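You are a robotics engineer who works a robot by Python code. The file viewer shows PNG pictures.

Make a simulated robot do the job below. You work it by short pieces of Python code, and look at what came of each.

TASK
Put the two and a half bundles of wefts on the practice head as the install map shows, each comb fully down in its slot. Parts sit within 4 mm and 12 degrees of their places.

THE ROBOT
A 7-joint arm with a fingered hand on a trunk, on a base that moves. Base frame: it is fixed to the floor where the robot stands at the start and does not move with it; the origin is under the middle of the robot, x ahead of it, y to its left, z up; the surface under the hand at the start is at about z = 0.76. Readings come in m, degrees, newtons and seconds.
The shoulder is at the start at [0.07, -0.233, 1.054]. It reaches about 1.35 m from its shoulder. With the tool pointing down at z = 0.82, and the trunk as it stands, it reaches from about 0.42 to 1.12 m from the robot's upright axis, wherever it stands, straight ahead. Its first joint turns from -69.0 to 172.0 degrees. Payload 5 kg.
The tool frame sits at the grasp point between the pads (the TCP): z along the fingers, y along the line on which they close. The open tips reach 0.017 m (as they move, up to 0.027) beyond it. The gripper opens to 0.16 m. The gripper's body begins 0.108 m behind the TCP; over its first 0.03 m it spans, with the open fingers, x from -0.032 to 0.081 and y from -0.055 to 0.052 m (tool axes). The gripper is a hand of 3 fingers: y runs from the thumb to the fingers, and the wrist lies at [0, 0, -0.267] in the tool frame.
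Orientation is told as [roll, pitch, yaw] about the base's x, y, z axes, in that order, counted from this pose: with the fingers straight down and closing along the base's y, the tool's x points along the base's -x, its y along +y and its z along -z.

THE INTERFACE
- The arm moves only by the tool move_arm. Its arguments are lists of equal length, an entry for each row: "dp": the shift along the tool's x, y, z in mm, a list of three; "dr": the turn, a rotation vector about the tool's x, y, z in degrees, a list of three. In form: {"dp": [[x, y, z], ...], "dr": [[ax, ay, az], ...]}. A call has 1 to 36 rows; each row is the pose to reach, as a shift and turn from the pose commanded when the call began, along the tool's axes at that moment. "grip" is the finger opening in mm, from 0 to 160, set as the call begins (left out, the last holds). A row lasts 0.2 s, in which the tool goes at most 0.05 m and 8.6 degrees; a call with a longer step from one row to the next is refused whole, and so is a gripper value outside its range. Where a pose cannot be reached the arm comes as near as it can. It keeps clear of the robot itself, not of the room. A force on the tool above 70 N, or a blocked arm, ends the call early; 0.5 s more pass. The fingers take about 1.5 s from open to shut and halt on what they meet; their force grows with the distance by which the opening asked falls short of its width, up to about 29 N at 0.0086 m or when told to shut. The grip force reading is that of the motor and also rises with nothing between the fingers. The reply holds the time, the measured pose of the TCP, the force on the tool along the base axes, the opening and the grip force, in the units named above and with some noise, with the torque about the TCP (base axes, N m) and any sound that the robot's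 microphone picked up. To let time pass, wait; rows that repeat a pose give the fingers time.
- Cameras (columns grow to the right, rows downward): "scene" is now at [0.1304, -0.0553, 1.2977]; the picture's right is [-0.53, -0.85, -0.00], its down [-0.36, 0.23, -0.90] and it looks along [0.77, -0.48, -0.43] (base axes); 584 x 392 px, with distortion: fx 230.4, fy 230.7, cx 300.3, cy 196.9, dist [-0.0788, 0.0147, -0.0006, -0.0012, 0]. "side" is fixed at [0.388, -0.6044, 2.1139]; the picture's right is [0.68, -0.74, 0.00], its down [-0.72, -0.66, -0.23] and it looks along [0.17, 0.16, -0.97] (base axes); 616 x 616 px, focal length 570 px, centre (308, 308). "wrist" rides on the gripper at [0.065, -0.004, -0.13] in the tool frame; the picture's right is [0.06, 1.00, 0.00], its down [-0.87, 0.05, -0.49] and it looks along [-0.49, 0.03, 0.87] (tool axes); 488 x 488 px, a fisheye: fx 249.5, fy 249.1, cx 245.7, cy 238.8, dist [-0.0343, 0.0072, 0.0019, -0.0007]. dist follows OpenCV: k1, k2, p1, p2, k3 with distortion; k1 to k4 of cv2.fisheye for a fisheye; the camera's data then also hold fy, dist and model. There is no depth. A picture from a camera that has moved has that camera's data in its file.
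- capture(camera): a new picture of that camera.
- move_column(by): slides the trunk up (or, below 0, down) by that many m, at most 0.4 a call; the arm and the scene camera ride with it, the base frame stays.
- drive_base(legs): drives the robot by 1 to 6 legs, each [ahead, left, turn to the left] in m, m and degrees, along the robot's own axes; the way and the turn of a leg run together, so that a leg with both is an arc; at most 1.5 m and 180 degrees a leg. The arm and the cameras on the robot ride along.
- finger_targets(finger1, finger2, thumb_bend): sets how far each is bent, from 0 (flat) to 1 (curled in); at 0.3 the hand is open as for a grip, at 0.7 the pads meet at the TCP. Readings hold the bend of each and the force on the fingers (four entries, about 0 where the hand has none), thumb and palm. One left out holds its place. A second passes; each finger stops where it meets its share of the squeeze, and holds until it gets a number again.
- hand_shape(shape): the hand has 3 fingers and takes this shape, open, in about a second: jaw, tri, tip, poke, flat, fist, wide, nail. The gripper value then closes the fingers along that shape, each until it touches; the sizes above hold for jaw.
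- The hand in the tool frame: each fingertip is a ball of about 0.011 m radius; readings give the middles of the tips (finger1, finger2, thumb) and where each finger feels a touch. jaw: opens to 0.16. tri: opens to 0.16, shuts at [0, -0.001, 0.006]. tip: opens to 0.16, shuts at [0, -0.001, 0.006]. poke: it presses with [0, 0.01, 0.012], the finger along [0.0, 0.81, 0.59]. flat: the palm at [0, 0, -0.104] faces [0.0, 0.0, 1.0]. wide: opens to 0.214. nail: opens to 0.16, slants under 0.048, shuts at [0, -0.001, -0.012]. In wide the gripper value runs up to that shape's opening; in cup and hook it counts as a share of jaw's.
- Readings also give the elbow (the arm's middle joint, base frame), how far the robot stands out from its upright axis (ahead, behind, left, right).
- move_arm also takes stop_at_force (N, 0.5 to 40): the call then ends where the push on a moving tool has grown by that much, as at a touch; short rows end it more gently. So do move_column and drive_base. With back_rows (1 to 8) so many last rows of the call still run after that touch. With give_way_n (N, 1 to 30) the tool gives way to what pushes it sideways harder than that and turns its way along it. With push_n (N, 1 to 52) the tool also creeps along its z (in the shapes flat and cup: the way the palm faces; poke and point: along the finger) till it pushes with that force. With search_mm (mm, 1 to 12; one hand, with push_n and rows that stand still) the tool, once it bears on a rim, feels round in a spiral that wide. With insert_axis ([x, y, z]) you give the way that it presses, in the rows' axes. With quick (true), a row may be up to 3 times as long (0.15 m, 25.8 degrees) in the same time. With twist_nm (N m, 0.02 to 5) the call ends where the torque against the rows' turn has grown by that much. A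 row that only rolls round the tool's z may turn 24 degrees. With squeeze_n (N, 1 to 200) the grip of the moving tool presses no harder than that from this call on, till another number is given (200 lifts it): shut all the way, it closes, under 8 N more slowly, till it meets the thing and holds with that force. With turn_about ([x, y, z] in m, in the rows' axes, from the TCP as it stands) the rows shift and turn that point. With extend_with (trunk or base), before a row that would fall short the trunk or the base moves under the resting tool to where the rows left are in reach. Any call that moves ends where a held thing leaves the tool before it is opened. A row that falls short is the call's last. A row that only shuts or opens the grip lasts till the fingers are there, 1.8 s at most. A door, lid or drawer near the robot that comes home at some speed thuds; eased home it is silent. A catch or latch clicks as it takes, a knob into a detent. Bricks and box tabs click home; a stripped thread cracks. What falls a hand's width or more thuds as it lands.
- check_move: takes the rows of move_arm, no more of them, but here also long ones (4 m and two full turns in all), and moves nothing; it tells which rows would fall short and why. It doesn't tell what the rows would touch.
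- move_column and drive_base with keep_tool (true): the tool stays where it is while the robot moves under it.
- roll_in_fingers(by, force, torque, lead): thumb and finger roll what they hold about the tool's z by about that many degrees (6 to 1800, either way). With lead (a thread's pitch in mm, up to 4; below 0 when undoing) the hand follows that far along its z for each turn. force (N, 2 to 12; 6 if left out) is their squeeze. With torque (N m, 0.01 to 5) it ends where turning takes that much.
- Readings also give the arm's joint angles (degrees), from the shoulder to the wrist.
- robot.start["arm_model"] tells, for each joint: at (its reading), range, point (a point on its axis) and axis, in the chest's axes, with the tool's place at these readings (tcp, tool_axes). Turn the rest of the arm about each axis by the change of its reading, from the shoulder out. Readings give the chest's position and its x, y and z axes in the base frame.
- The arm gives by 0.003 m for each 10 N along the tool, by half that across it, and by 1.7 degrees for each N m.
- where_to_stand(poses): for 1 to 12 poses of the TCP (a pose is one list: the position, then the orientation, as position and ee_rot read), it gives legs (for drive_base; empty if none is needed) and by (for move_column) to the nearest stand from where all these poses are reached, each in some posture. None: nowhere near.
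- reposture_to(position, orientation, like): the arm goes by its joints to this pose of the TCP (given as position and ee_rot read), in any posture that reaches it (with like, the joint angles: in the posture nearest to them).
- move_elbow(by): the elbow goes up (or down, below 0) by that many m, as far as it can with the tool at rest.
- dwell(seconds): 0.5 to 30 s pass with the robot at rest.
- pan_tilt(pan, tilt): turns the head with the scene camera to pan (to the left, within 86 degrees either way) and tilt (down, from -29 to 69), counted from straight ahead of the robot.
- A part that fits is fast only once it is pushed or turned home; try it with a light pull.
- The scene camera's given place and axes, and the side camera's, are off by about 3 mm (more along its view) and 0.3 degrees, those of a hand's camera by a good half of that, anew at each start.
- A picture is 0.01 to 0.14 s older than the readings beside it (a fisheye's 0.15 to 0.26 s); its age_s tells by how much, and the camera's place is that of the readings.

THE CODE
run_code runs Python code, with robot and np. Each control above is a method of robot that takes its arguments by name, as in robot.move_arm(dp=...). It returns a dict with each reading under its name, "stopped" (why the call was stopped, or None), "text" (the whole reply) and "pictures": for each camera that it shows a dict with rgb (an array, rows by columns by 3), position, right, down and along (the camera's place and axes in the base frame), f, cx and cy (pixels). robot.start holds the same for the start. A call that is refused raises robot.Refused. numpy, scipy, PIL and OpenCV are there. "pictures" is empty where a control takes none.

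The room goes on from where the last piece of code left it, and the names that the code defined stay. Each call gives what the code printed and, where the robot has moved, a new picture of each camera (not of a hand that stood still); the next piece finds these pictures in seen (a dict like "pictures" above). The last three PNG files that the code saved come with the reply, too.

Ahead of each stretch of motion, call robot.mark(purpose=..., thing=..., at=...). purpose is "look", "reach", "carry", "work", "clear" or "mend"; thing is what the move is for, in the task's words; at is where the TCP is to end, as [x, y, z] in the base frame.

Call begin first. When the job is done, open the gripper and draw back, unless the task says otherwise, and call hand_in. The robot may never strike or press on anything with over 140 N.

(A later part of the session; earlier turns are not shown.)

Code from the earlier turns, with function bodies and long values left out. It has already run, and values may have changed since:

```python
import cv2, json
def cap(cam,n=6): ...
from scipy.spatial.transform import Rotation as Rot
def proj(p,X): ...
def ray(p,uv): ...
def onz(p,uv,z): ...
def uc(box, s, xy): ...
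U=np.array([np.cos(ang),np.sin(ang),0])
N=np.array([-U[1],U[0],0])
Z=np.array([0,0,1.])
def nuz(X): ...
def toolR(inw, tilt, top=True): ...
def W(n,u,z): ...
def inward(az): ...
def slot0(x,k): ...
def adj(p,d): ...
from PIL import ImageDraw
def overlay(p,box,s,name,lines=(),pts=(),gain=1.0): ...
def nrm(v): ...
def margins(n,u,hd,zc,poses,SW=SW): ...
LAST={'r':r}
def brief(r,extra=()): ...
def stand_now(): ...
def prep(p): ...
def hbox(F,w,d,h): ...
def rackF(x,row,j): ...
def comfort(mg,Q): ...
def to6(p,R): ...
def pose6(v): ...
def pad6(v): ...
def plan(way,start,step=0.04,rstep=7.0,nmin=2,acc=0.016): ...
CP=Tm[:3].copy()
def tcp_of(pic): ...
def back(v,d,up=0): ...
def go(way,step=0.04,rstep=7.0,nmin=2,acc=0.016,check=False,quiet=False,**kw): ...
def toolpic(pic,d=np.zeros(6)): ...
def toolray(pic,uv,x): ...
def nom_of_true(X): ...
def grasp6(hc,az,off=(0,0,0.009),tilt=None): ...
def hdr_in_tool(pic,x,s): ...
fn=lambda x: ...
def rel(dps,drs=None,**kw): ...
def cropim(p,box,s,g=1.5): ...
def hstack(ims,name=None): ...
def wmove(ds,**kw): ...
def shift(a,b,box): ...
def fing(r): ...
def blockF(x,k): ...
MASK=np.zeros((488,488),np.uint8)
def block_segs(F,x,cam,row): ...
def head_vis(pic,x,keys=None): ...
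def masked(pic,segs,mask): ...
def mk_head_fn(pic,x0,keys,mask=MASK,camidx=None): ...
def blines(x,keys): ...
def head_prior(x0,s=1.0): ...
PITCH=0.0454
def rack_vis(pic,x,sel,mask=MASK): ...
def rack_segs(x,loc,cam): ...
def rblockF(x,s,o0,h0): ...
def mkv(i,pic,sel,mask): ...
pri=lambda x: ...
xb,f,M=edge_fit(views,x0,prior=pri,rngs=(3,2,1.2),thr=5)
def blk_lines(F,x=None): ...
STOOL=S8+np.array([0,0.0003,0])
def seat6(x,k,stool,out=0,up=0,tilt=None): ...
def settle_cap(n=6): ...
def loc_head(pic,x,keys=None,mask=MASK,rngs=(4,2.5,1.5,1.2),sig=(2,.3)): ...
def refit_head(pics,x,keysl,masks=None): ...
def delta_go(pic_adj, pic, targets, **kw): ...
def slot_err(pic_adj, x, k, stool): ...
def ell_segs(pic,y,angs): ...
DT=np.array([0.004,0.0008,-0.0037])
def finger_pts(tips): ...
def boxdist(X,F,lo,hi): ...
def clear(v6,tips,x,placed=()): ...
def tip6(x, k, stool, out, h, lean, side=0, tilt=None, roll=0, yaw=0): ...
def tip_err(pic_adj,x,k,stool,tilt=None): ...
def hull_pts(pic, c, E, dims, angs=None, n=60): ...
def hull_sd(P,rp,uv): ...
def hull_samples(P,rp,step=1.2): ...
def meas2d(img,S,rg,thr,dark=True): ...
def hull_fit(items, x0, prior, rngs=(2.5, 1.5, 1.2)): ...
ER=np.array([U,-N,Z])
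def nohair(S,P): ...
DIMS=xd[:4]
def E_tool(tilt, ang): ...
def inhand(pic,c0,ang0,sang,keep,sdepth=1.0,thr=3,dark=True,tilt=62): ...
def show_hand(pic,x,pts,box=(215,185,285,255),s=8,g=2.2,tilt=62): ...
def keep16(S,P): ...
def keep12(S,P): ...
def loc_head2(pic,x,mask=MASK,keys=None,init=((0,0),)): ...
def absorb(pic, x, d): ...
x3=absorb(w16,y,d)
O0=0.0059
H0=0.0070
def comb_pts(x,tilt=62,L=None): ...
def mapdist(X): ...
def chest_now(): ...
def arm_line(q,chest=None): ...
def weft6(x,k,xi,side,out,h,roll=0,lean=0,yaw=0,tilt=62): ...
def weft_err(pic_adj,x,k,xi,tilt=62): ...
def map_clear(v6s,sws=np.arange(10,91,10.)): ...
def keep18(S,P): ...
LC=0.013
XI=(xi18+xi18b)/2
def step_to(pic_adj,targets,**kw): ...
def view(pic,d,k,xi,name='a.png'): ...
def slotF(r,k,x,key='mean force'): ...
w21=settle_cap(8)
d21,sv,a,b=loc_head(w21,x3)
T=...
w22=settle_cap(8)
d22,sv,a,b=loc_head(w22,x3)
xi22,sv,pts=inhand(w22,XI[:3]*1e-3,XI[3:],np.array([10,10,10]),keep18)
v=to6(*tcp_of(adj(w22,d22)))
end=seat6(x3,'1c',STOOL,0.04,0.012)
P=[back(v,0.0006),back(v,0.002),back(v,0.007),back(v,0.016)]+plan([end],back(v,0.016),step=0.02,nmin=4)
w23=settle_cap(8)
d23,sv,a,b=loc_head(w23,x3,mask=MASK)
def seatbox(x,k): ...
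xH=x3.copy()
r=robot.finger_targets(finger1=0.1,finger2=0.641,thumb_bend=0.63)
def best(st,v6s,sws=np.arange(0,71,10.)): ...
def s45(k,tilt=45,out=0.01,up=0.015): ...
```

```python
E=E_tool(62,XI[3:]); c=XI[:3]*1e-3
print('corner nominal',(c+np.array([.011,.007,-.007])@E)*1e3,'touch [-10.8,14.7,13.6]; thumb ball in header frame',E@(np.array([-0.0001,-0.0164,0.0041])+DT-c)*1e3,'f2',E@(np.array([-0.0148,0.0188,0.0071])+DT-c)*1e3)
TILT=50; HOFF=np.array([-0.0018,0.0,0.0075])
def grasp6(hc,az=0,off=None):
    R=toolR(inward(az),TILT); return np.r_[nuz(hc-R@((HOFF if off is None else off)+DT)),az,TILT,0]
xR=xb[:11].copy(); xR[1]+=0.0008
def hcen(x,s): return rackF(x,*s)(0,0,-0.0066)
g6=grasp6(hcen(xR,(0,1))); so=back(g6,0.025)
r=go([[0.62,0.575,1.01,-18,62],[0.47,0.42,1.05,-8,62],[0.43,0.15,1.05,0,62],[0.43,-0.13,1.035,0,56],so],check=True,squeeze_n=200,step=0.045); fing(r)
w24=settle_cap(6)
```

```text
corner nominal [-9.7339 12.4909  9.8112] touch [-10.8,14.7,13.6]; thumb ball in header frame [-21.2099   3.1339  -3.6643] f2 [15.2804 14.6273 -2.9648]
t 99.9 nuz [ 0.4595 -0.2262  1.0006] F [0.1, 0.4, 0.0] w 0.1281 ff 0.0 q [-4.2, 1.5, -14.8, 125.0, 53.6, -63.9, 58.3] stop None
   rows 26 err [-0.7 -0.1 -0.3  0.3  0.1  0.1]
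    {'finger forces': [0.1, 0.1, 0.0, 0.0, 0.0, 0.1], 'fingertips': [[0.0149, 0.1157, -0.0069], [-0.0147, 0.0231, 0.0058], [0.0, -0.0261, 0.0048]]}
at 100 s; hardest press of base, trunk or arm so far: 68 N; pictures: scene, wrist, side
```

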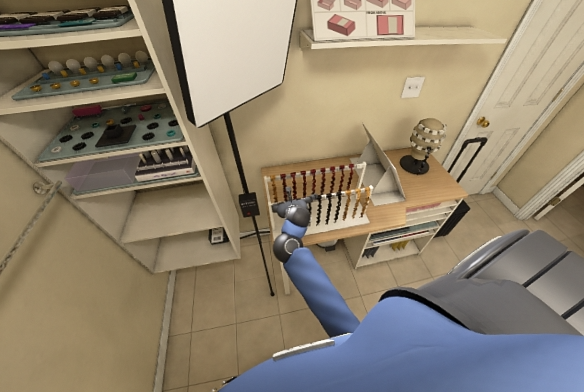

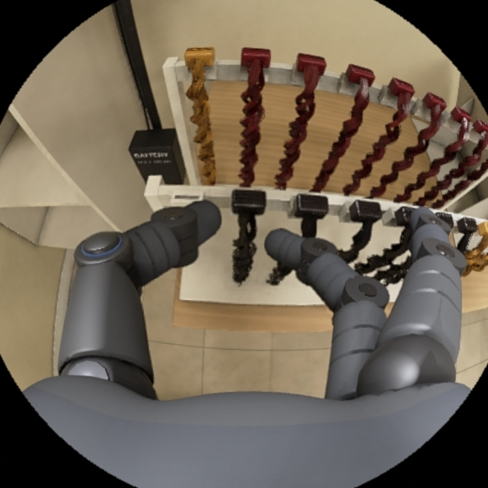

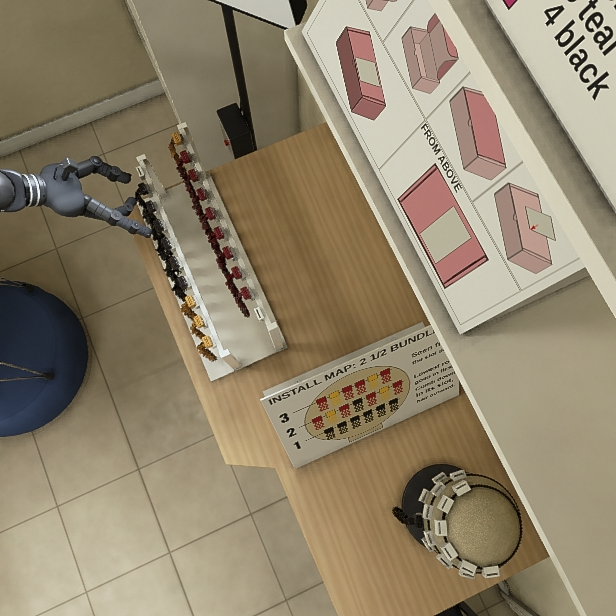

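```python
DT=np.array([0.0032,0.0003,-0.0037])
MASKF=np.zeros((488,488),np.uint8)
cv2.fillPoly(MASKF,[np.array([(0,488),(0,380),(50,370),(62,255),(82,228),(135,222),(160,204),(205,195),(226,205),(224,232),(165,285),(162,400),(162,488)]),np.array([(488,488),(320,488),(320,305),(268,262),(260,238),(278,222),(330,235),(392,280),(408,225),(410,203),(435,203),(465,245),(470,370),(488,380)])],1)
MASK=MASKF.copy(); cv2.fillPoly(MASK,[np.array([(200,192),(278,192),(282,240),(266,340),(195,340),(195,240)])],1)
RACK={(0,j) for j in range(1,10)}|{(1,j) for j in range(9)}
def offmask(S,mask):
    u=S[:,:2].round().astype(int); ok=(u.min(1)>3)&(u.max(1)<484)&(np.hypot(u[:,0]-245,u[:,1]-239)<268); u=u.clip(0,487)
    return ok&(mask[u[:,1],u[:,0]]==0)
def rack_keep(pic,c,mask):
    hp=proj(pic,[c-N*0.008-Z*0.002,c-N*0.016-Z*0.012,c-N*0.016-Z*0.03]); rad=0.0075*pic['f']/np.linalg.norm(c-pic['position'])
    def keep(S,P):
        q=np.vstack([hp[0]+(hp[1]-hp[0])*f for f in np.linspace(0,1,5)]+[hp[2]]); d=np.linalg.norm(S[:,None,:2]-q,axis=2).min(1)
        return offmask(S,mask)&(d>rad)
    return keep
def colour(s): return 'K' if s[0]==0 and s[1]<7 else ('Y' if s[0]==0 or s[1]==0 else 'R')
def loc_rack(pic,tgt,mask=MASKF,rngs=(4,2.5,1.5,1.2)):
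    img=prep(pic); items=[]
    for s in sorted(RACK):
        c=hcen(xR,s); v=nrm(c-pic['position'])
        if v@pic['along']<0.62 or np.linalg.norm(c-pic['position'])>0.3: continue
        kp_=rack_keep(pic,c,mask); P,rp=hull_pts(pic,c,ER,DIMS); S=hull_samples(P,rp)
        if kp_(S,P).mean()<0.3: continue
        items.append((img,lambda x,c=c,s=s:hull_pts(adj(pic,x[:6]),c+(x[6:9]*1e-3@ER if s==tgt else 0),ER,DIMS),kp_,6,colour(s)!='Y'))
    x,f,Ms=hull_fit(items,np.zeros(9),lambda x:np.r_[x[:3]/2,x[3:6]/0.3,x[6:9]/[0.7,0.5,0.2]],rngs=rngs)
    pa=adj(pic,x[:6]); return pa,hcen(xR,tgt)+x[6:9]*1e-3@ER,x,np.std(f.fun),np.vstack(Ms),len(items)
pa,hc,x,sv,pts,n=loc_rack(w24,(0,1)); print(x.round(2),sv,n,len(pts))
p,R=tcp_of(pa); print('header true in tool',(R.T@(hc-p)-DT)*1e3)
im=overlay(pa,(140,30,480,250),3.5,None,blk_lines(rblockF(xR,(0,0),O0,0.0136)),gain=1.3); d=ImageDraw.Draw(im)
for q in (pts+.5-[140,30])*3.5: d.point(tuple(q),fill=(0,255,0))
im.save('a.png')
```

```text
[-2.07  0.71  2.99  0.41  0.22  0.26  0.12  0.36  0.24] 0.8298545153572763 10 489
header true in tool [-0.1883  1.8397 36.3902]
at 100 s; hardest press of base, trunk or arm so far: 68 N; pictures: a.png
```

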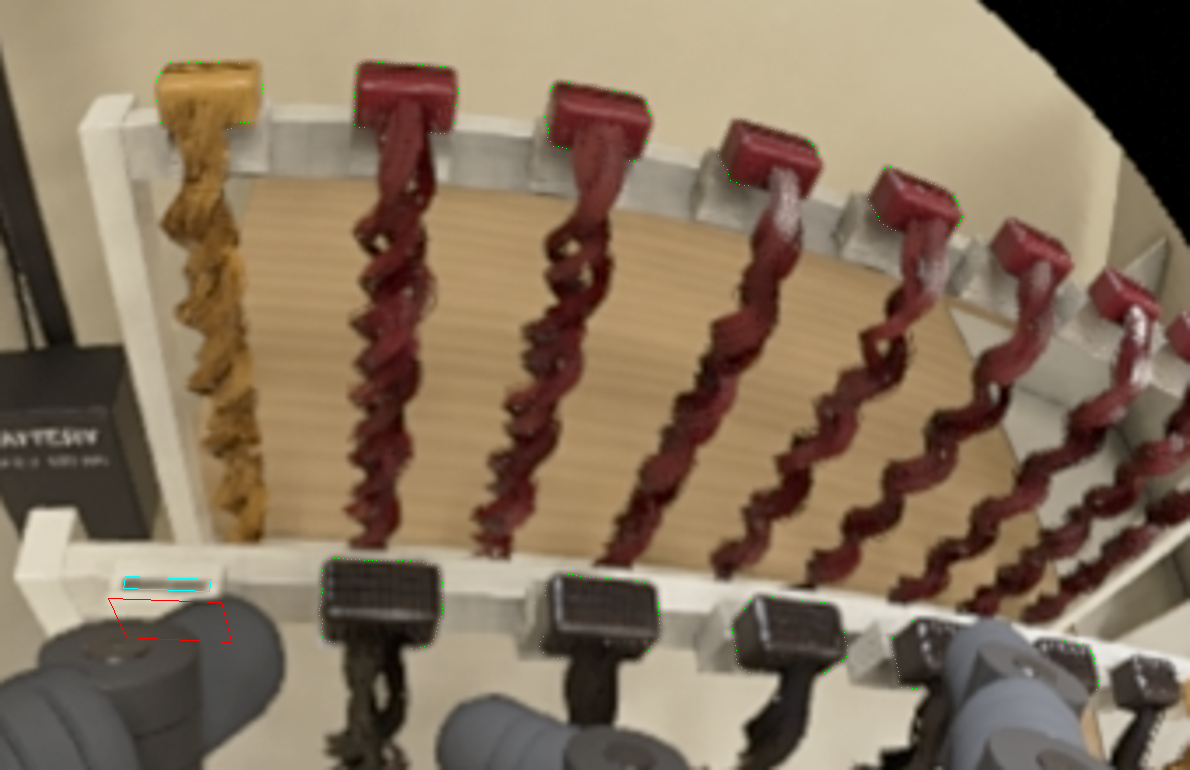

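```python
g6=grasp6(hc)
r=delta_go(pa,w24,[g6],nmin=4,stop_at_force=5,squeeze_n=10); print(r['ft_torque'])
w25=settle_cap(6); pa,hc2,x,sv,pts,n=loc_rack(w25,(0,1)); p,R=tcp_of(pa); print(x.round(2),sv,n,'header true in tool',((R.T@(hc2-p)-DT)*1e3).round(1)); HG=R.T@(hc2-p)
r=robot.finger_targets(finger2=0.70,thumb_bend=0.675); LAST['r']=r; brief(r,['bend','touch']); fing(r)
w26=settle_cap(6)
hstack([cropim(w25,(210,185,310,265),6,1.8),cropim(w26,(210,185,310,265),6,1.8)],'a.png')
```

```text
t 101.8 nuz [ 0.4785 -0.2257  0.9868] F [-1.9, 2.0, 1.1] w 0.1281 ff 0.2 q [-3.5, 1.4, -13.5, 122.0, 49.9, -62.6, 61.7] stop stopped in row 4: the force on the tool changed by as much as was asked; the commanded pose now lies on the row's line, as far along as the tool got
[-0.05, 0.05, -0.11]
[-0.38  0.3   2.91  0.27  0.34  0.23  0.05  0.25  0.06] 0.864207340888993 8 header true in tool [-1.4 -0.8 12.1]
t 103.3 nuz [ 0.479  -0.2273  0.9859] F [-0.4, 5.1, 3.1] w 0.1213 ff 7.6 q [-3.6, 1.4, -13.4, 122.0, 49.0, -62.7, 62.3] stop None ('bend', [0.1, 0.65, 0.67]) ('touch', [None, [-0.011, 0.0122, 0.0131], [0.0003, -0.01, 0.0065]])
    {'finger forces': [0.0, 5.9, 0.0, 0.0, 9.2, 0.0], 'fingertips': [[0.0149, 0.1157, -0.0069], [-0.0141, 0.0201, 0.0087], [0.0002, -0.0198, 0.006]]}
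at 103 s; hardest press of base, trunk or arm so far: 68 N; pictures: scene, wrist, side, a.png
```

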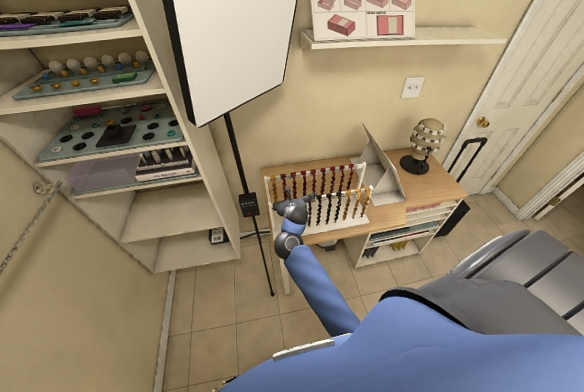

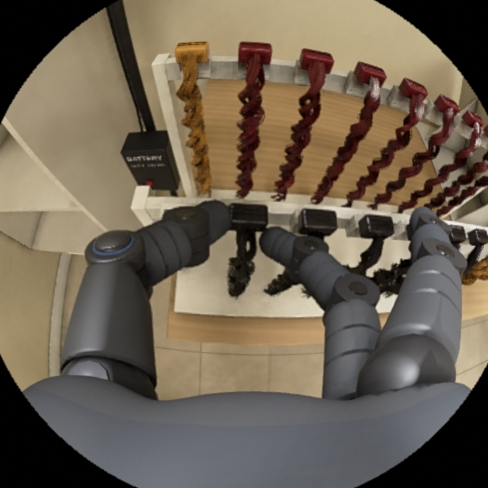

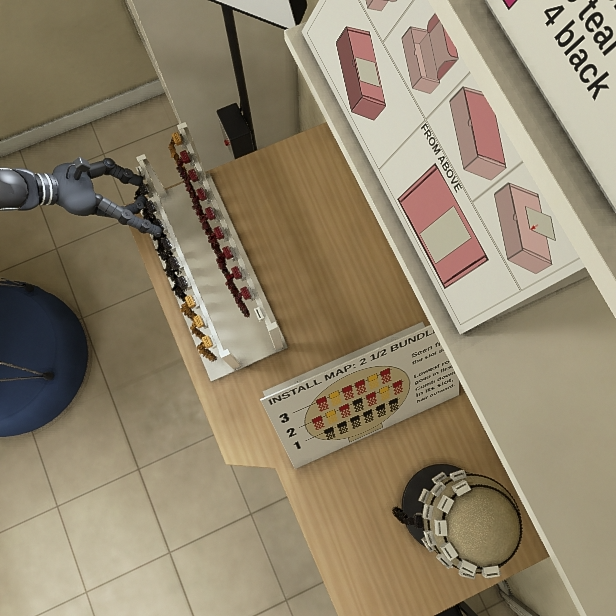

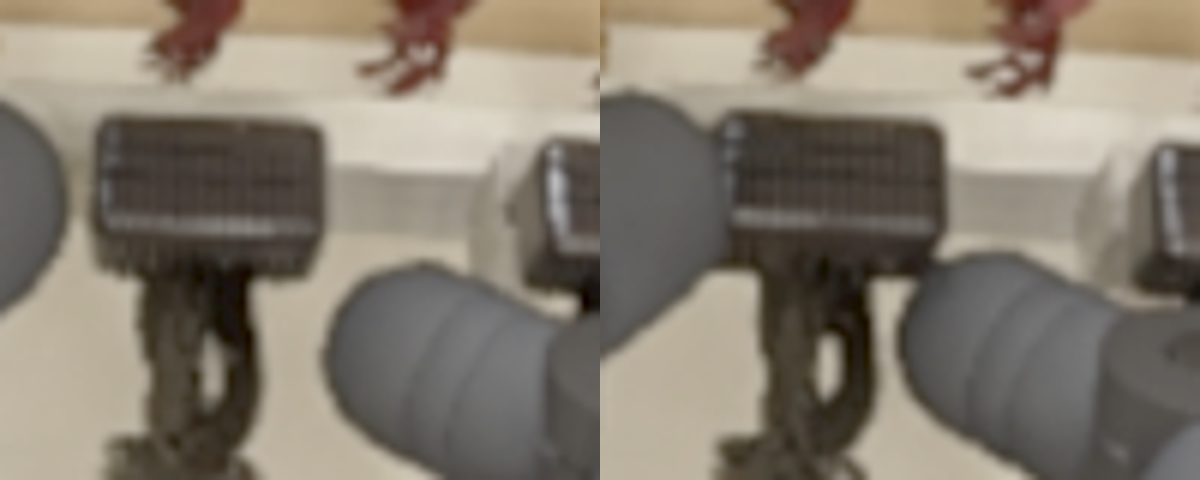

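```python
robot.mark(purpose="carry",thing="second black weft",at=[float(v) for v in W(*s45('1b',50,0.01,0.01)[:3])])
r=wmove([Z*h+U*s for h,s in ((0.003,0),(0.008,0),(0.014,0),(0.02,0),(0.023,0))]); fing(r); print(r['touch'])
w27=settle_cap(8)
def keepH(S,P,pic=None):
    u,v=S[:,0],S[:,1]; c=P.mean(0)
    ok=np.ones(len(S),bool)
    for t in LAST['r']['fingertips'][1:]:
        X=np.array(t)+DT; q=proj(toolpic(w27),X)[0]; rad=0.011*249/np.linalg.norm(X-CP)+1.0; ok&=np.hypot(u-q[0],v-q[1])>rad
    return ok&~((S[:,3]>0.3)&(np.abs(u-c[0]+1)<12))
def inhand2(pic,c0,ang0=(0,0,0),sang=(8,6,8),dark=True,thr=4,sdepth=1.0):
    return inhand(pic,c0,np.array(ang0,float),np.array(sang,float),keepH,sdepth=sdepth,thr=thr,dark=dark,tilt=TILT)
xa,sv,pa_=inhand(w25,HG,np.zeros(3),np.array([8,6,8.]),nohair,tilt=TILT); print('free',xa.round(1),HG*1e3,sv)
xb_,sv,pb_=inhand2(w26,HG+[0,0.002,0]); print('closed',xb_.round(1),sv)
xc_,sv,pc_=inhand2(w27,HG+[0,0.003,0]); print('lifted',xc_.round(1),sv)
hstack([show_hand(w26,xb_,pb_,g=1.8,tilt=TILT),show_hand(w27,xc_,pc_,g=1.8,tilt=TILT)],'a.png')
```

```text
t 105.0 nuz [ 0.4784 -0.2247  1.008 ] F [0.2, -0.3, 0.2] w 0.12 ff 0.2 q [-1.8, 1.3, -14.4, 123.6, 55.5, -64.5, 56.1] stop stopped in row 5: the held thing left the tool; the commanded pose is now the measured one
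    {'finger forces': [0.0, 0.2, 0.0, 0.1, 1.3, 0.1], 'fingertips': [[0.0149, 0.1157, -0.0069], [-0.0152, 0.0158, 0.0088], [-0.0004, -0.0182, 0.0048]]}
[None, None, [-0.0015, -0.0096, 0.008]]
free [ 2.2 -0.5  7.5 -1.3  0.3  1.1] [ 1.7853 -0.4684  8.4289] 0.5758513398028331
closed [ 2.6  1.4  7.3  3.1 -0.1  1.7] 0.5149785168850194
lifted [ 0.7 -1.   8.  24.1 -4.9 11.3] 0.7803357319947929
at 107 s; hardest press of base, trunk or arm so far: 68 N; pictures: scene, wrist, side, a.png
```

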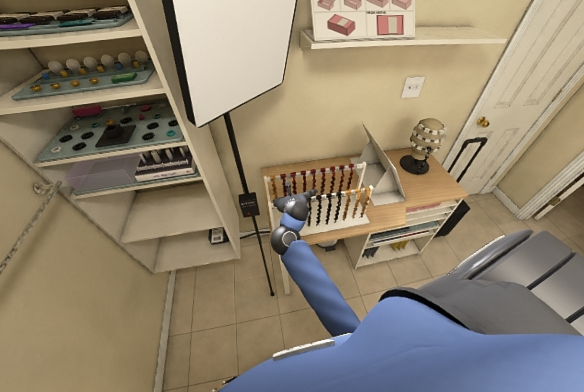

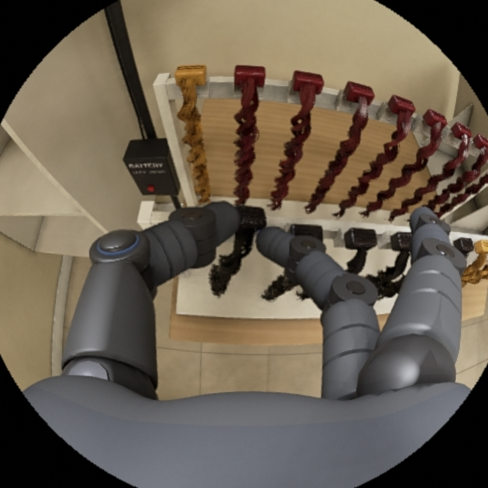

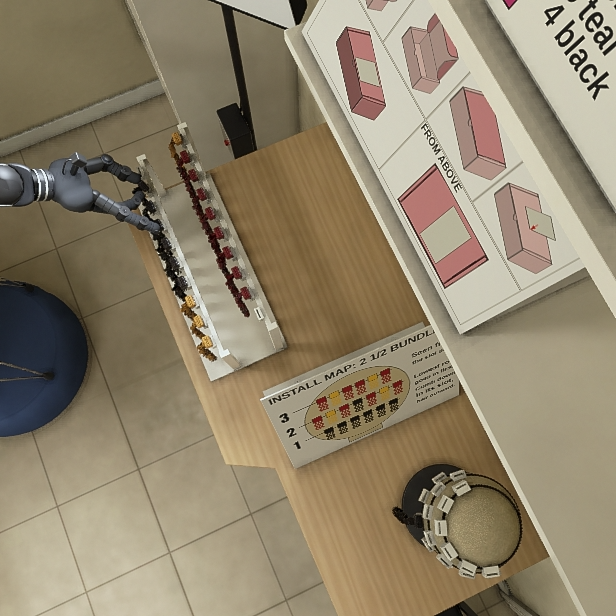

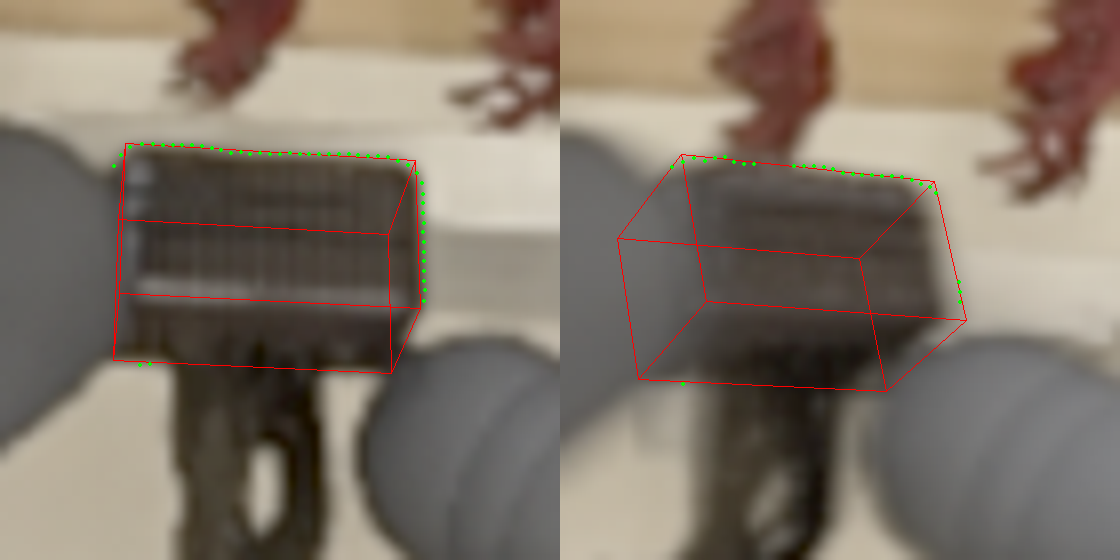

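```python
w28=settle_cap(8); w29=settle_cap(8); print(shift(w28,w29,(238,204,268,232)))
xc_,sv,pc_=inhand2(w29,HG+[0,0.0,0.002],(28,-5,12),(15,10,15),sdepth=3); print('now',xc_.round(1),sv)
pa,_,x,sv,pts,n=loc_rack(w29,None) if False else (None,)*6
RACK.discard((0,1))
def loc_rack0(pic):
    return loc_rack(pic,sorted(RACK)[0],mask=MASK)
pa,_,x,sv,pts,n=loc_rack0(w29); print(x.round(2),sv,n)
p,R=tcp_of(pa); q=[p+R@c for c in comb_pts(xc_,TILT)]; F=rblockF(xR,(0,1),O0,0.0136); o=F(0,0,0); print('comb corners rel slot',[((ER@(c-o))*1e3).round(1) for c in q])
i1=overlay(pa,(205,185,295,265),6,None,blk_lines(F)+[(q[i],q[i+1],(255,255,0)) for i in range(3)],gain=1.8)
hstack([i1,cropim(w29,(205,185,295,265),6,1.8),show_hand(w29,xc_,pc_,s=6,g=1.8,tilt=TILT)],'a.png')
```

```text
(array([-0.02,  0.02]), 1.0)
now [ -1.1  -0.   11.9  46.1 -28.8  -8.3] 1.192833393859071
[-0.46 -0.18  1.99  0.3   0.49  0.24 -0.08  0.05  0.01] 0.7724349587140575 9
comb corners rel slot [array([-10.1,  -0.9,  23.6]), array([-19.4,   4. ,  16. ]), array([-7.7,  9.4,  5. ]), array([ 1.7,  4.5, 12.6])]
at 111 s; hardest press of base, trunk or arm so far: 68 N; pictures: a.png
```

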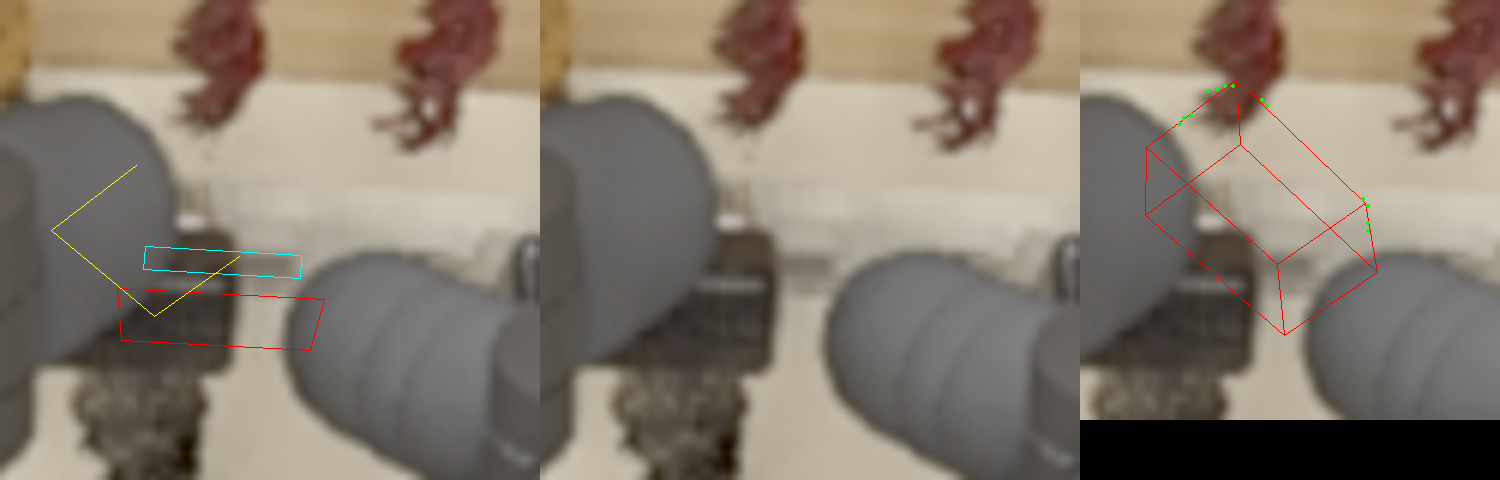

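```python
sdn=cap('side',8)
hstack([cropim(w29,(170,170,330,330),4,1.5),cropim(sdn,(115,145,175,215),9,1.8)],'a.png')
```

```text
at 111 s; hardest press of base, trunk or arm so far: 68 N; pictures: a.png
```

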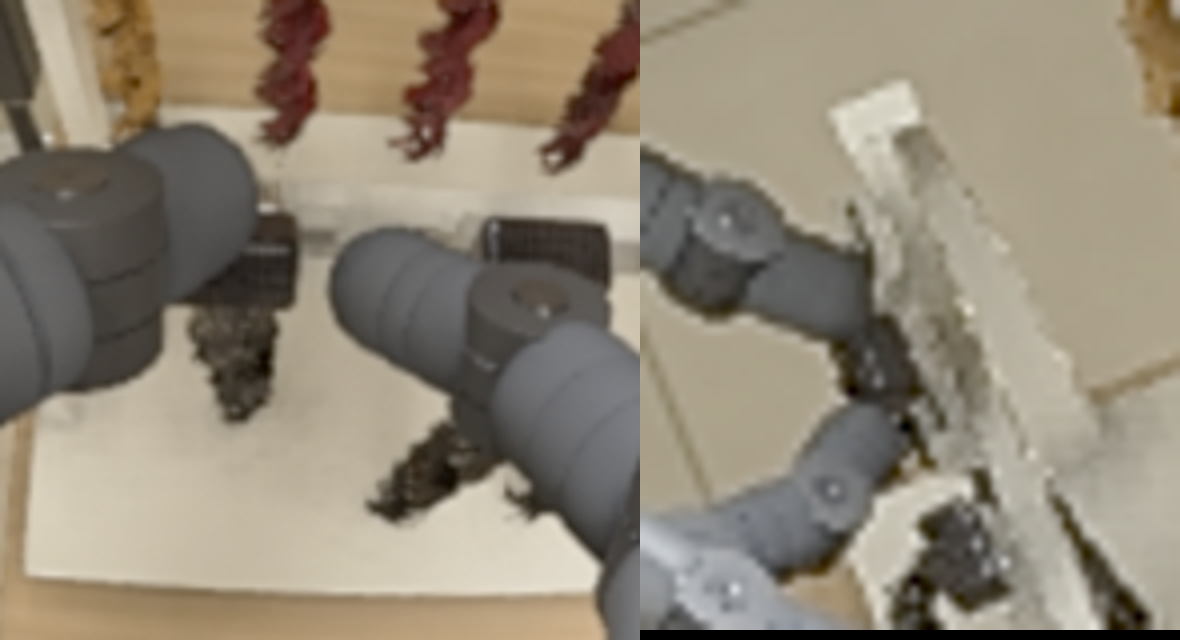

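```python
paL=pa; Fs=rblockF(xR,(0,1),O0,0.0136); oS=Fs(0,0,0); img=prep(w29)
def Ew(ang): return ER@Rot.from_rotvec(np.radians(ang[0]*N+ang[1]*U+ang[2]*Z)).as_matrix().T
def keepT(S,P):
    u,v=S[:,0],S[:,1]; return (u>235)&(v<247.5)&~((S[:,3]>0.8)&(u<240))|((S[:,3]>0.8)&(u>215)&(u<220))
for lean in (35,55,75):
    x0=np.array([-9,17,5,0,lean,0.])
    x,f,Ms=hull_fit([(img,lambda x:hull_pts(paL,oS+x[:3]*1e-3@ER,Ew(x[3:]),DIMS),keepT,8,True)],x0,lambda x:(x-x0)/[6,6,6,10,12,10],rngs=(4,2.5,1.5))
    E=Ew(x[3:]); c=x[:3]*1e-3@ER; print(x.round(1),np.std(f.fun).round(2),'comb tip',[(ER@(c+np.array([a,-O0,-H0-LC])@E)*1e3).round(1) for a in (-.0085,.0085)])
p,R=tcp_of(paL); print('thumb',ER@(p+R@(np.array(LAST['r']['fingertips'][2])+DT)-oS)*1e3,'f2',ER@(p+R@(np.array(LAST['r']['fingertips'][1])+DT)-oS)*1e3)
for nm,q in dict(glint=(268,207),topback=(270,250),bottomback=(280,213),topfront=(285,307)).items():
    d=ray(paL,uc((170,170),4,q)); print(nm,[ (ER@(onz(paL,uc((170,170),4,q),oS[2]+h)-oS)*1e3).round(1) for h in (0,0.01,0.02)])
hstack([cropim(cap('wrist',16),(205,205,265,265),12,1.3)],'a.png')
```

```text
[-10.8  12.1   7.4 -13.1  50.   24. ] 0.82 comb tip [array([-20.6,  -4.6,  -4.1]), array([-5.4, -9.1,  2.1])]
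[ -5.6  18.3   4.8 -54.   51.1  74.1] 2.12 comb tip [array([-10.5,   2.5, -10.4]), array([-9.8, -3.8,  5.4])]
[-9.7 16.7  6.6  0.6 65.8  5.8] 1.52 comb tip [array([-19.8,  -3.2,   3.4]), array([-2.9, -4.7,  4.1])]
thumb [-16.7212   9.9985  34.9757] f2 [17.31   16.5909 21.2114]
glint [array([-4. , -5.3,  0. ]), array([-3.9, -0.9, 10. ]), array([-3.9,  3.6, 20. ])]
topback [array([-3.2,  3.2,  0. ]), array([-3.2,  7.1, 10. ]), array([-3.2, 11.1, 20. ])]
bottomback [array([-1.7, -4.3,  0. ]), array([-1.8,  0.2, 10. ]), array([-1.9,  4.6, 20. ])]
topfront [array([-0. , 13.9,  0. ]), array([-0.2, 17.2, 10. ]), array([-0.4, 20.6, 20. ])]
at 111 s; hardest press of base, trunk or arm so far: 68 N; pictures: a.png
```

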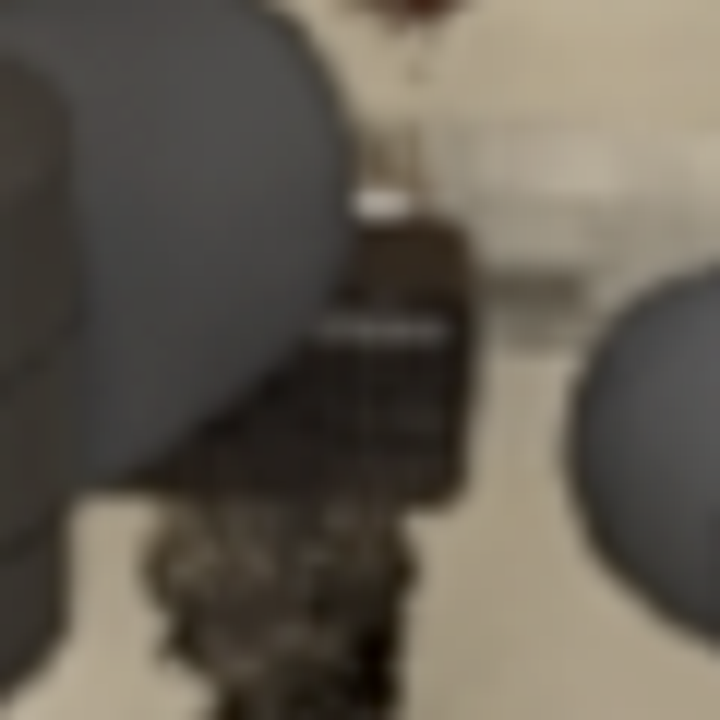

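```python
cT=oS+np.array([-0.0105,0.014,0.007])@ER; ET=Ew([0,54,0])
def pinch6(c,E,trel,ball=(0.0125,-0.004),y0=0.0):
    # hand pose that puts the lower finger's ball at 'ball' (out,up in the header frame)
    R=E.T@E_tool(trel,[0,0,0]); b=c+np.array([0,ball[0],ball[1]])@E
    return to6(b-R@(np.array([-0.015,y0,0.0067])+DT),R)
g6=pinch6(cT,ET,28); so=back(g6,0.028); print(g6,best(stand_now(),[g6,so]))
robot.mark(purpose="mend",thing="second black weft, tipped on the rack",at=[float(v) for v in W(*g6[:3])])
r=robot.finger_targets(finger2=0.615,thumb_bend=0.605); LAST['r']=r; fing(r)
v0=to6(*tcp_of(paL)); mid=np.r_[v0[0]-0.024,(v0[1]+so[1])/2,v0[2]-0.002,0,62,0]
r=delta_go(paL,w29,[mid,so],nmin=6,step=0.02); 
w30=settle_cap(8); pa,_,x,sv,pts,n=loc_rack(w30,sorted(RACK)[0],mask=MASKF); print(x.round(2),sv,n)
F=lambda a,o,h:cT+np.array([a,o,h+0.0063])@ET
hstack([overlay(pa,(200,170,300,260),6,None,hbox(F,0.0217,0.0122,0.0126)+[(a,b,(0,255,255)) for a,b,*_ in blk_lines(Fs)],gain=1.6),cropim(w30,(200,170,300,260),6,1.8)],'a.png')
```

```text
[ 0.4703 -0.2372  0.9826 -0.     82.      0.    ] [28. 28.]
    {'finger forces': [0.0, 0.1, 0.0, 0.0, 0.0, 0.1], 'fingertips': [[0.0149, 0.1157, -0.0069], [-0.015, 0.0264, 0.0065], [-0.0009, -0.0318, 0.0046]]}
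t 114.3 nuz [ 0.4444 -0.2366  0.983 ] F [0.3, 0.2, -0.3] w 0.1333 ff 0.0 q [-16.7, 7.4, -18.7, 116.9, 34.2, -15.4, 85.9] stop None
[ 1.22 -1.81  2.77 -0.01  0.57  0.3   0.14  0.29  0.01] 0.9162514979703678 8
at 114 s; hardest press of base, trunk or arm so far: 68 N; pictures: scene, wrist, side, a.png
```

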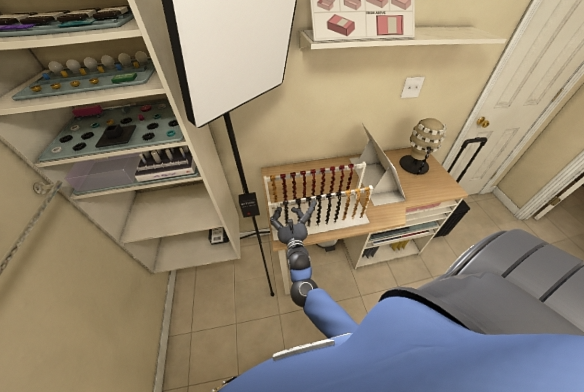

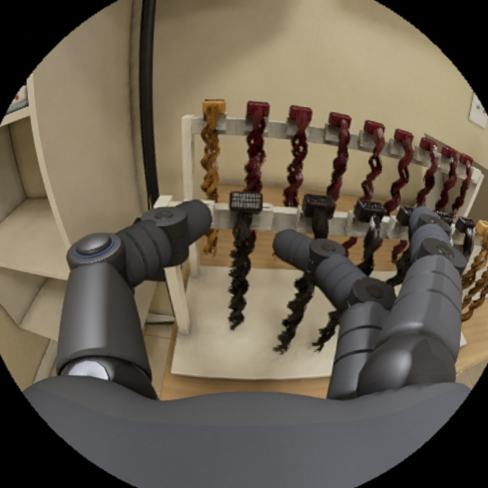

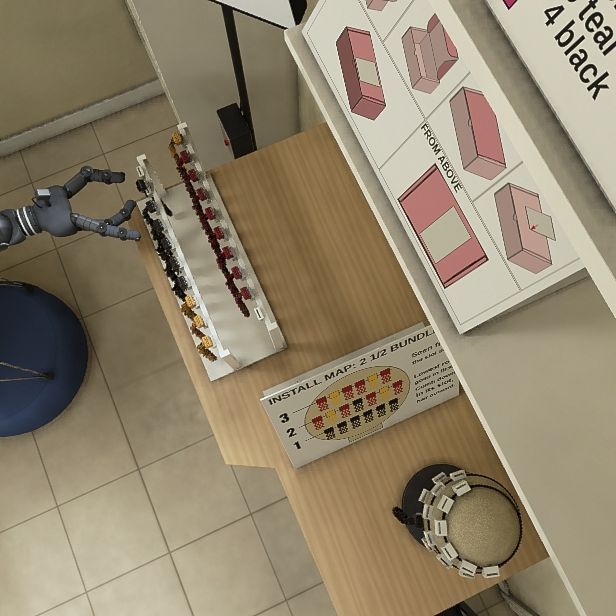

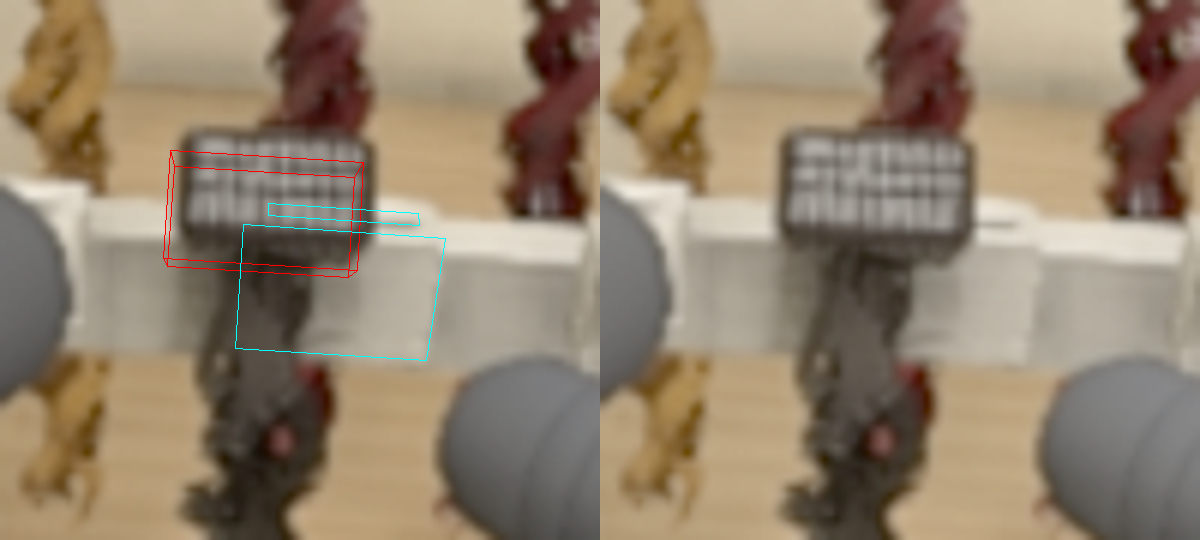

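```python
paM=pa; img2=prep(w30)
def keepT2(S,P):
    u,v=S[:,0],S[:,1]; return ~((S[:,3]>0.3)&(u>234)&(u<253))&~((S[:,3]<-0.3)&(u>243))
x0=np.array([-9,13,9,0,48,0.])
def both(pa_): return lambda x:hull_pts(pa_,oS+x[:3]*1e-3@ER,Ew(x[3:]),DIMS)
x,f,Ms=hull_fit([(img,both(paL),keepT,8,True),(img2,both(paM),keepT2,8,True)],x0,lambda x:(x-x0)/[6,6,6,5,8,5],rngs=(4,2.5,1.5,1.2))
E=Ew(x[3:]); c=x[:3]*1e-3@ER; print(x.round(1),np.std(f.fun).round(2),'comb tip',[(ER@(c+np.array([a,-O0,-H0-LC])@E)*1e3).round(1) for a in (-.0085,.0085)])
xT=x; cT=oS+c; ET=E; F=lambda a,o,h:cT+np.array([a,o,h+0.0063])@ET
hstack([overlay(p_,(205,180,285,260),6,None,hbox(F,0.0217,0.0122,0.0126),gain=1.6) for p_ in (paL,paM)],'a.png')
for trel in (35,42,48):
    for ball in [(0.0125,-0.005),(0.0122,-0.008),(0.0117,-0.011)]:
        g=pinch6(cT,Ew([0,x[4],0]),trel,ball); p,R=pose6(g); b=p+R@(np.array([-0.015,0.0195,0.0067])+DT); th=p+R@(np.array([0,-0.022,0.0048])+DT)
        print(trel,ball,g[4].round(),'f2 slot',(ER@(b-oS)*1e3).round(1),'block clr',round(1e3*(boxdist(b,Fs,np.array([-.0125,-.015,-.0188]),np.array([.0125,.0041,0]))-0.011),1),'thumb in hdr',(ET@(th-cT)*1e3).round(1))
```

```text
[-9.5 12.7  9.1  1.4 52.3  1.1] 1.39 comb tip [array([-18.7,  -6.5,   1.7]), array([-1.7, -6.9,  1.4])]
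35 (0.0125, -0.005) 87.0 f2 slot [10.  16.4 -3.9] block clr 1.3 thumb in hdr [-22.2   1.2   4.5]
35 (0.0122, -0.008) 87.0 f2 slot [10.  13.8 -5.5] block clr -1.3 thumb in hdr [-22.1   0.9   1.5]
35 (0.0117, -0.011) 87.0 f2 slot [10.  11.2 -6.9] block clr -3.9 thumb in hdr [-22.    0.4  -1.5]
42 (0.0125, -0.005) 94.0 f2 slot [10.  16.4 -3.9] block clr 1.3 thumb in hdr [-22.2   2.5   5.8]
42 (0.0122, -0.008) 94.0 f2 slot [10.  13.8 -5.5] block clr -1.3 thumb in hdr [-22.1   2.2   2.8]
42 (0.0117, -0.011) 94.0 f2 slot [10.  11.2 -6.9] block clr -3.9 thumb in hdr [-22.    1.7  -0.2]
48 (0.0125, -0.005) 100.0 f2 slot [10.  16.4 -3.9] block clr 1.3 thumb in hdr [-22.2   3.7   6.7]
48 (0.0122, -0.008) 100.0 f2 slot [10.  13.8 -5.5] block clr -1.3 thumb in hdr [-22.1   3.4   3.8]
48 (0.0117, -0.011) 100.0 f2 slot [10.  11.2 -6.9] block clr -3.9 thumb in hdr [-22.1   2.9   0.8]
at 114 s; hardest press of base, trunk or arm so far: 68 N; pictures: a.png
```

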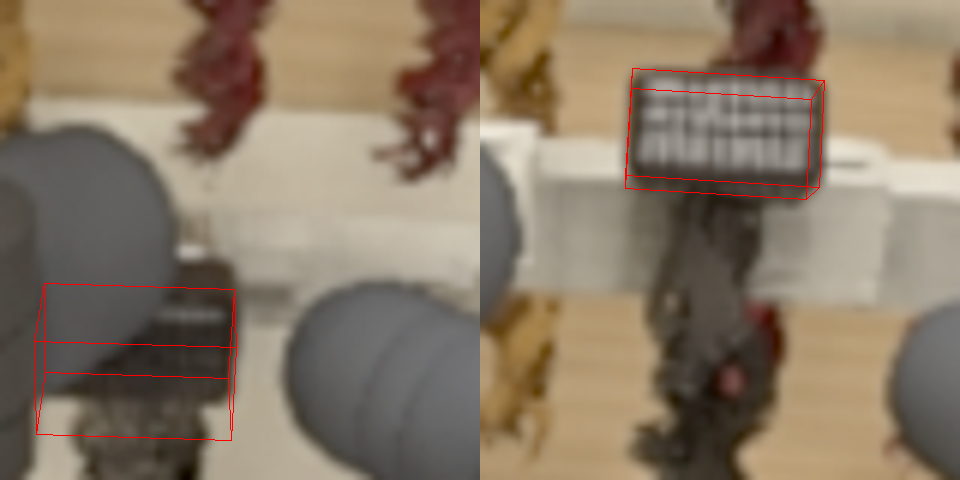

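```python
x0=np.array([-9.5,8.3,8,0,49,0.])
x,f,Ms=hull_fit([(img,both(paL),keepT,8,True),(img2,both(paM),keepT2,8,True)],x0,lambda x:(x-x0)/[6,6,6,5,8,5],rngs=(3,2,1.2))
E=Ew(x[3:]); c=x[:3]*1e-3@ER; print(x.round(1),np.std(f.fun).round(2),'comb tip',[(ER@(c+np.array([a,-O0,-H0-LC])@E)*1e3).round(1) for a in (-.0085,.0085)])
xT=x; cT=oS+c; ET=E; F=lambda a,o,h:cT+np.array([a,o,h+0.0063])@ET
hstack([overlay(p_,(205,180,285,260),5,None,hbox(F,0.0217,0.0122,0.0126),gain=1.6) for p_ in (paL,paM)],'a.png')
def evalpinch(trel,ball):
    g=pinch6(cT,Ew([0,xT[4],0]),trel,ball); p,R=pose6(g); tb=0.011+np.sqrt(max(0.011**2-max(ball[0]-0.007,0)**2-max(abs(ball[1])-0.007,0)**2,0))
    b=p+R@(np.array([-0.015,tb,0.0067])+DT); th=p+R@(np.array([0,-0.022,0.0048])+DT)
    B=ET@(b-cT); T=ET@(th-cT); cf=np.clip(B,-np.array([.011,.007,.007]),[.011,.007,.007]); ct=np.clip(T,-np.array([.011,.007,.007]),[.011,.007,.007]); l=nrm(cf-ct)
    print(trel,ball,g[4].round(),'f2',(ER@(b-oS)*1e3).round(1),'clr',round(1e3*(boxdist(b,Fs,np.array([-.0125,-.015,-.0188]),np.array([.0125,.0041,0]))-0.011),1),'thumb',(T*1e3).round(1),'angles',np.degrees(np.arccos([l@nrm(B-cf),l@nrm(ct-T)])).round())
for trel in (15,25,35):
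    for ball in [(0.011,0.001),(0.012,-0.001),(0.013,-0.003),(0.0125,-0.005)]: evalpinch(trel,ball)
```

```text
[-9.3  7.7  6.3  2.2 49.9 -0. ] 1.39 comb tip [array([-18.4, -11.2,  -1.8]), array([ -1.4, -11.5,  -2.3])]
15 (0.011, 0.001) 65.0 f2 [11.9 15.6 -1.5] clr 0.5 thumb [-22.3  -2.6   6. ] angles [11. 26.]
15 (0.012, -0.001) 65.0 f2 [11.5 14.7 -3.6] clr -0.4 thumb [-22.2  -1.6   4. ] angles [11. 24.]
15 (0.013, -0.003) 65.0 f2 [10.9 13.8 -5.6] clr -1.3 thumb [-22.1  -0.6   2. ] angles [16. 22.]
15 (0.0125, -0.005) 65.0 f2 [11.2 11.9 -6.5] clr -3.2 thumb [-22.   -1.1  -0. ] angles [13. 23.]
25 (0.011, 0.001) 75.0 f2 [11.9 15.6 -1.5] clr 0.5 thumb [-22.3  -1.4   8.3] angles [13. 22.]
25 (0.012, -0.001) 75.0 f2 [11.5 14.7 -3.6] clr -0.4 thumb [-22.2  -0.4   6.3] angles [17. 24.]
25 (0.013, -0.003) 75.0 f2 [10.9 13.8 -5.6] clr -1.3 thumb [-22.1   0.6   4.3] angles [22. 23.]
25 (0.0125, -0.005) 75.0 f2 [11.2 11.9 -6.5] clr -3.2 thumb [-22.1   0.1   2.3] angles [19. 24.]
35 (0.011, 0.001) 85.0 f2 [11.9 15.6 -1.5] clr 0.5 thumb [-22.4   0.2  10.4] angles [13. 17.]
35 (0.012, -0.001) 85.0 f2 [11.5 14.7 -3.6] clr -0.4 thumb [-22.3   1.2   8.4] angles [20. 18.]
35 (0.013, -0.003) 85.0 f2 [10.9 13.8 -5.6] clr -1.3 thumb [-22.2   2.2   6.4] angles [28. 24.]
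35 (0.0125, -0.005) 85.0 f2 [11.2 11.9 -6.5] clr -3.2 thumb [-22.1   1.7   4.4] angles [25. 25.]
at 114 s; hardest press of base, trunk or arm so far: 68 N; pictures: a.png
```

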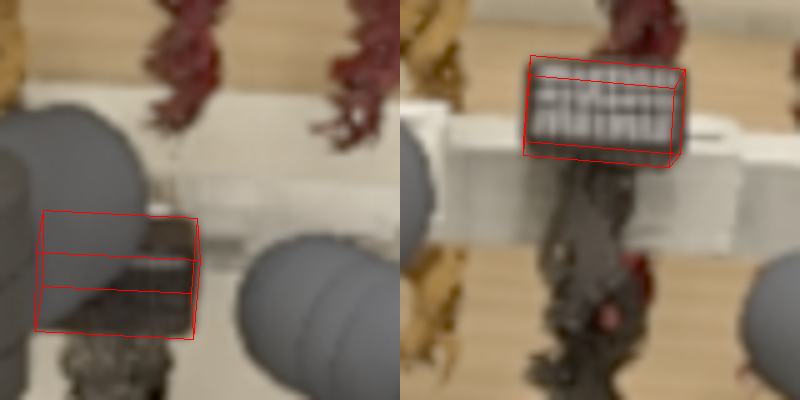

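```python
def pinch_pose(c,E,trel,B,T):
    # B,T: finger and thumb ball centres in the header frame
    B=np.array(B); T=np.array(T); R=E.T@E_tool(trel,[0,0,0]); L=np.linalg.norm(B-T); dy=np.sqrt(L**2-0.015**2-0.0019**2)
    f=np.array([-0.015,dy/2,0.0067]); t=np.array([0,-dy/2,0.0048]); a=nrm(R@(f-t)); b=nrm((B-T)@E); ax=np.cross(a,b)
    R=Rot.from_rotvec(nrm(ax)*np.arcsin(np.linalg.norm(ax))).as_matrix()@R
    return to6(c+(B+T)@E/2-R@((f+t)/2+DT),R)
EG=Ew([0,xT[4],0]); g6=pinch_pose(cT,EG,40,(0.022,0.003,0.004),(-0.022,0.003,0.004)); print(g6)
p,R=pose6(g6); tipsO=np.array(LAST['r']['fingertips'])
for nm,fp in zip(['f1','f2','th'],finger_pts(tipsO)):
    X=np.array([p+R@a for a,_ in fp]); rad=np.array([b for _,b in fp])
    print(nm,(ER@(X[0]-oS)*1e3).round(1),[round(1e3*(boxdist(X,rblockF(xR,(0,j),O0,0.0136),np.array([-.0125,-.015,-.0188]),np.array([.0125,.0041,0]))-rad).min(),1) for j in range(4)],'hdrs',[round(1e3*(boxdist(X,rackF(xR,0,j),np.array([-.011,-.007,-.014]),np.array([.011,.007,0]))-rad).min(),1) for j in (2,3,4)])
print(best(stand_now(),[g6]))
```

```text
[  0.475   -0.2376   0.9865  -2.475   90.3816 -19.9352]
f1 [91.1 30.1 67. ] [np.float64(132.3), np.float64(95.5), np.float64(68.2), np.float64(61.0)] hdrs [np.float64(55.0), np.float64(45.2), np.float64(54.8)]
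f2 [19.7 13.6  9. ] [np.float64(43.1), np.float64(3.9), np.float64(7.7), np.float64(43.4)] hdrs [np.float64(1.5), np.float64(37.8), np.float64(80.1)]
th [-41.5  12.4   1.9] [np.float64(-2.6), np.float64(19.2), np.float64(63.9), np.float64(109.1)] hdrs [np.float64(64.9), np.float64(110.3), np.float64(155.7)]
[28.]
at 114 s; hardest press of base, trunk or arm so far: 68 N; pictures: none, as the robot has not moved
```

```python
BT=((0.022,0.0015,0.0048),(-0.022,0.0015,0.0048))
g6=pinch_pose(cT,EG,40,*BT)
r=robot.finger_targets(finger2=0.633,thumb_bend=0.638); LAST['r']=r; fing(r)
r=delta_go(paM,w30,[back(g6,0.016)],nmin=5)
w31=settle_cap(8); pa,_,x,sv,pts,n=loc_rack(w31,sorted(RACK)[0],mask=MASKF); print(x.round(2),sv,n)
def keepT3(S,P):
    c=P.mean(0); dn=nrm(proj(pa,cT-Z*0.02)[0]-proj(pa,cT)[0]); rt=np.array([dn[1],-dn[0]])
    return ~((S[:,2:]@dn>0.3)&(np.abs((S[:,:2]-c)@rt+2)<11))&offmask(S,MASKF*0)&keepH2(S,w31)
def keepH2(S,pic):
    ok=np.ones(len(S),bool)
    for t in LAST['r']['fingertips'][1:]:
        X=np.array(t)+DT; q=proj(toolpic(pic),X)[0]; rad=0.011*249/np.linalg.norm(X-CP)+1.5; ok&=np.hypot(S[:,0]-q[0],S[:,1]-q[1])>rad
    return ok
x,f,Ms=hull_fit([(prep(w31),both(pa),keepT3,8,True)],xT,lambda x:(x-xT)/[1.5,1,1,2,2,2],rngs=(3,2,1.2)); print(x.round(1),xT.round(1))
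cT2=oS+x[:3]*1e-3@ER; paN=pa; F=lambda a,o,h:cT2+np.array([a,o,h+0.0063])@Ew(x[3:])
overlay(pa,(200,175,310,265),6,'a.png',hbox(F,0.0217,0.0122,0.0126),gain=1.6)
```

```text
{'finger forces': [0.0, 0.0, 0.0, 0.0, 0.0, 0.0], 'fingertips': [[0.0149, 0.1157, -0.0069], [-0.015, 0.0247, 0.0055], [-0.0007, -0.0264, 0.0055]]}
t 117.2 nuz [ 0.4588 -0.2383  0.9869] F [-0.8, -0.3, 0.0] w 0.1281 ff 0.0 q [-14.4, 8.0, -21.3, 111.3, 38.5, -4.4, 69.0] stop None
[ 1.33 -0.19  2.53 -0.3   0.28  0.09  0.    0.    0.  ] 1.0427497424653829 6
[-9.5  8.1  5.9  1.9 46.   2.3] [-9.3  7.7  6.3  2.2 49.9 -0. ]
at 117 s; hardest press of base, trunk or arm so far: 68 N; pictures: scene, wrist, side, a.png
```

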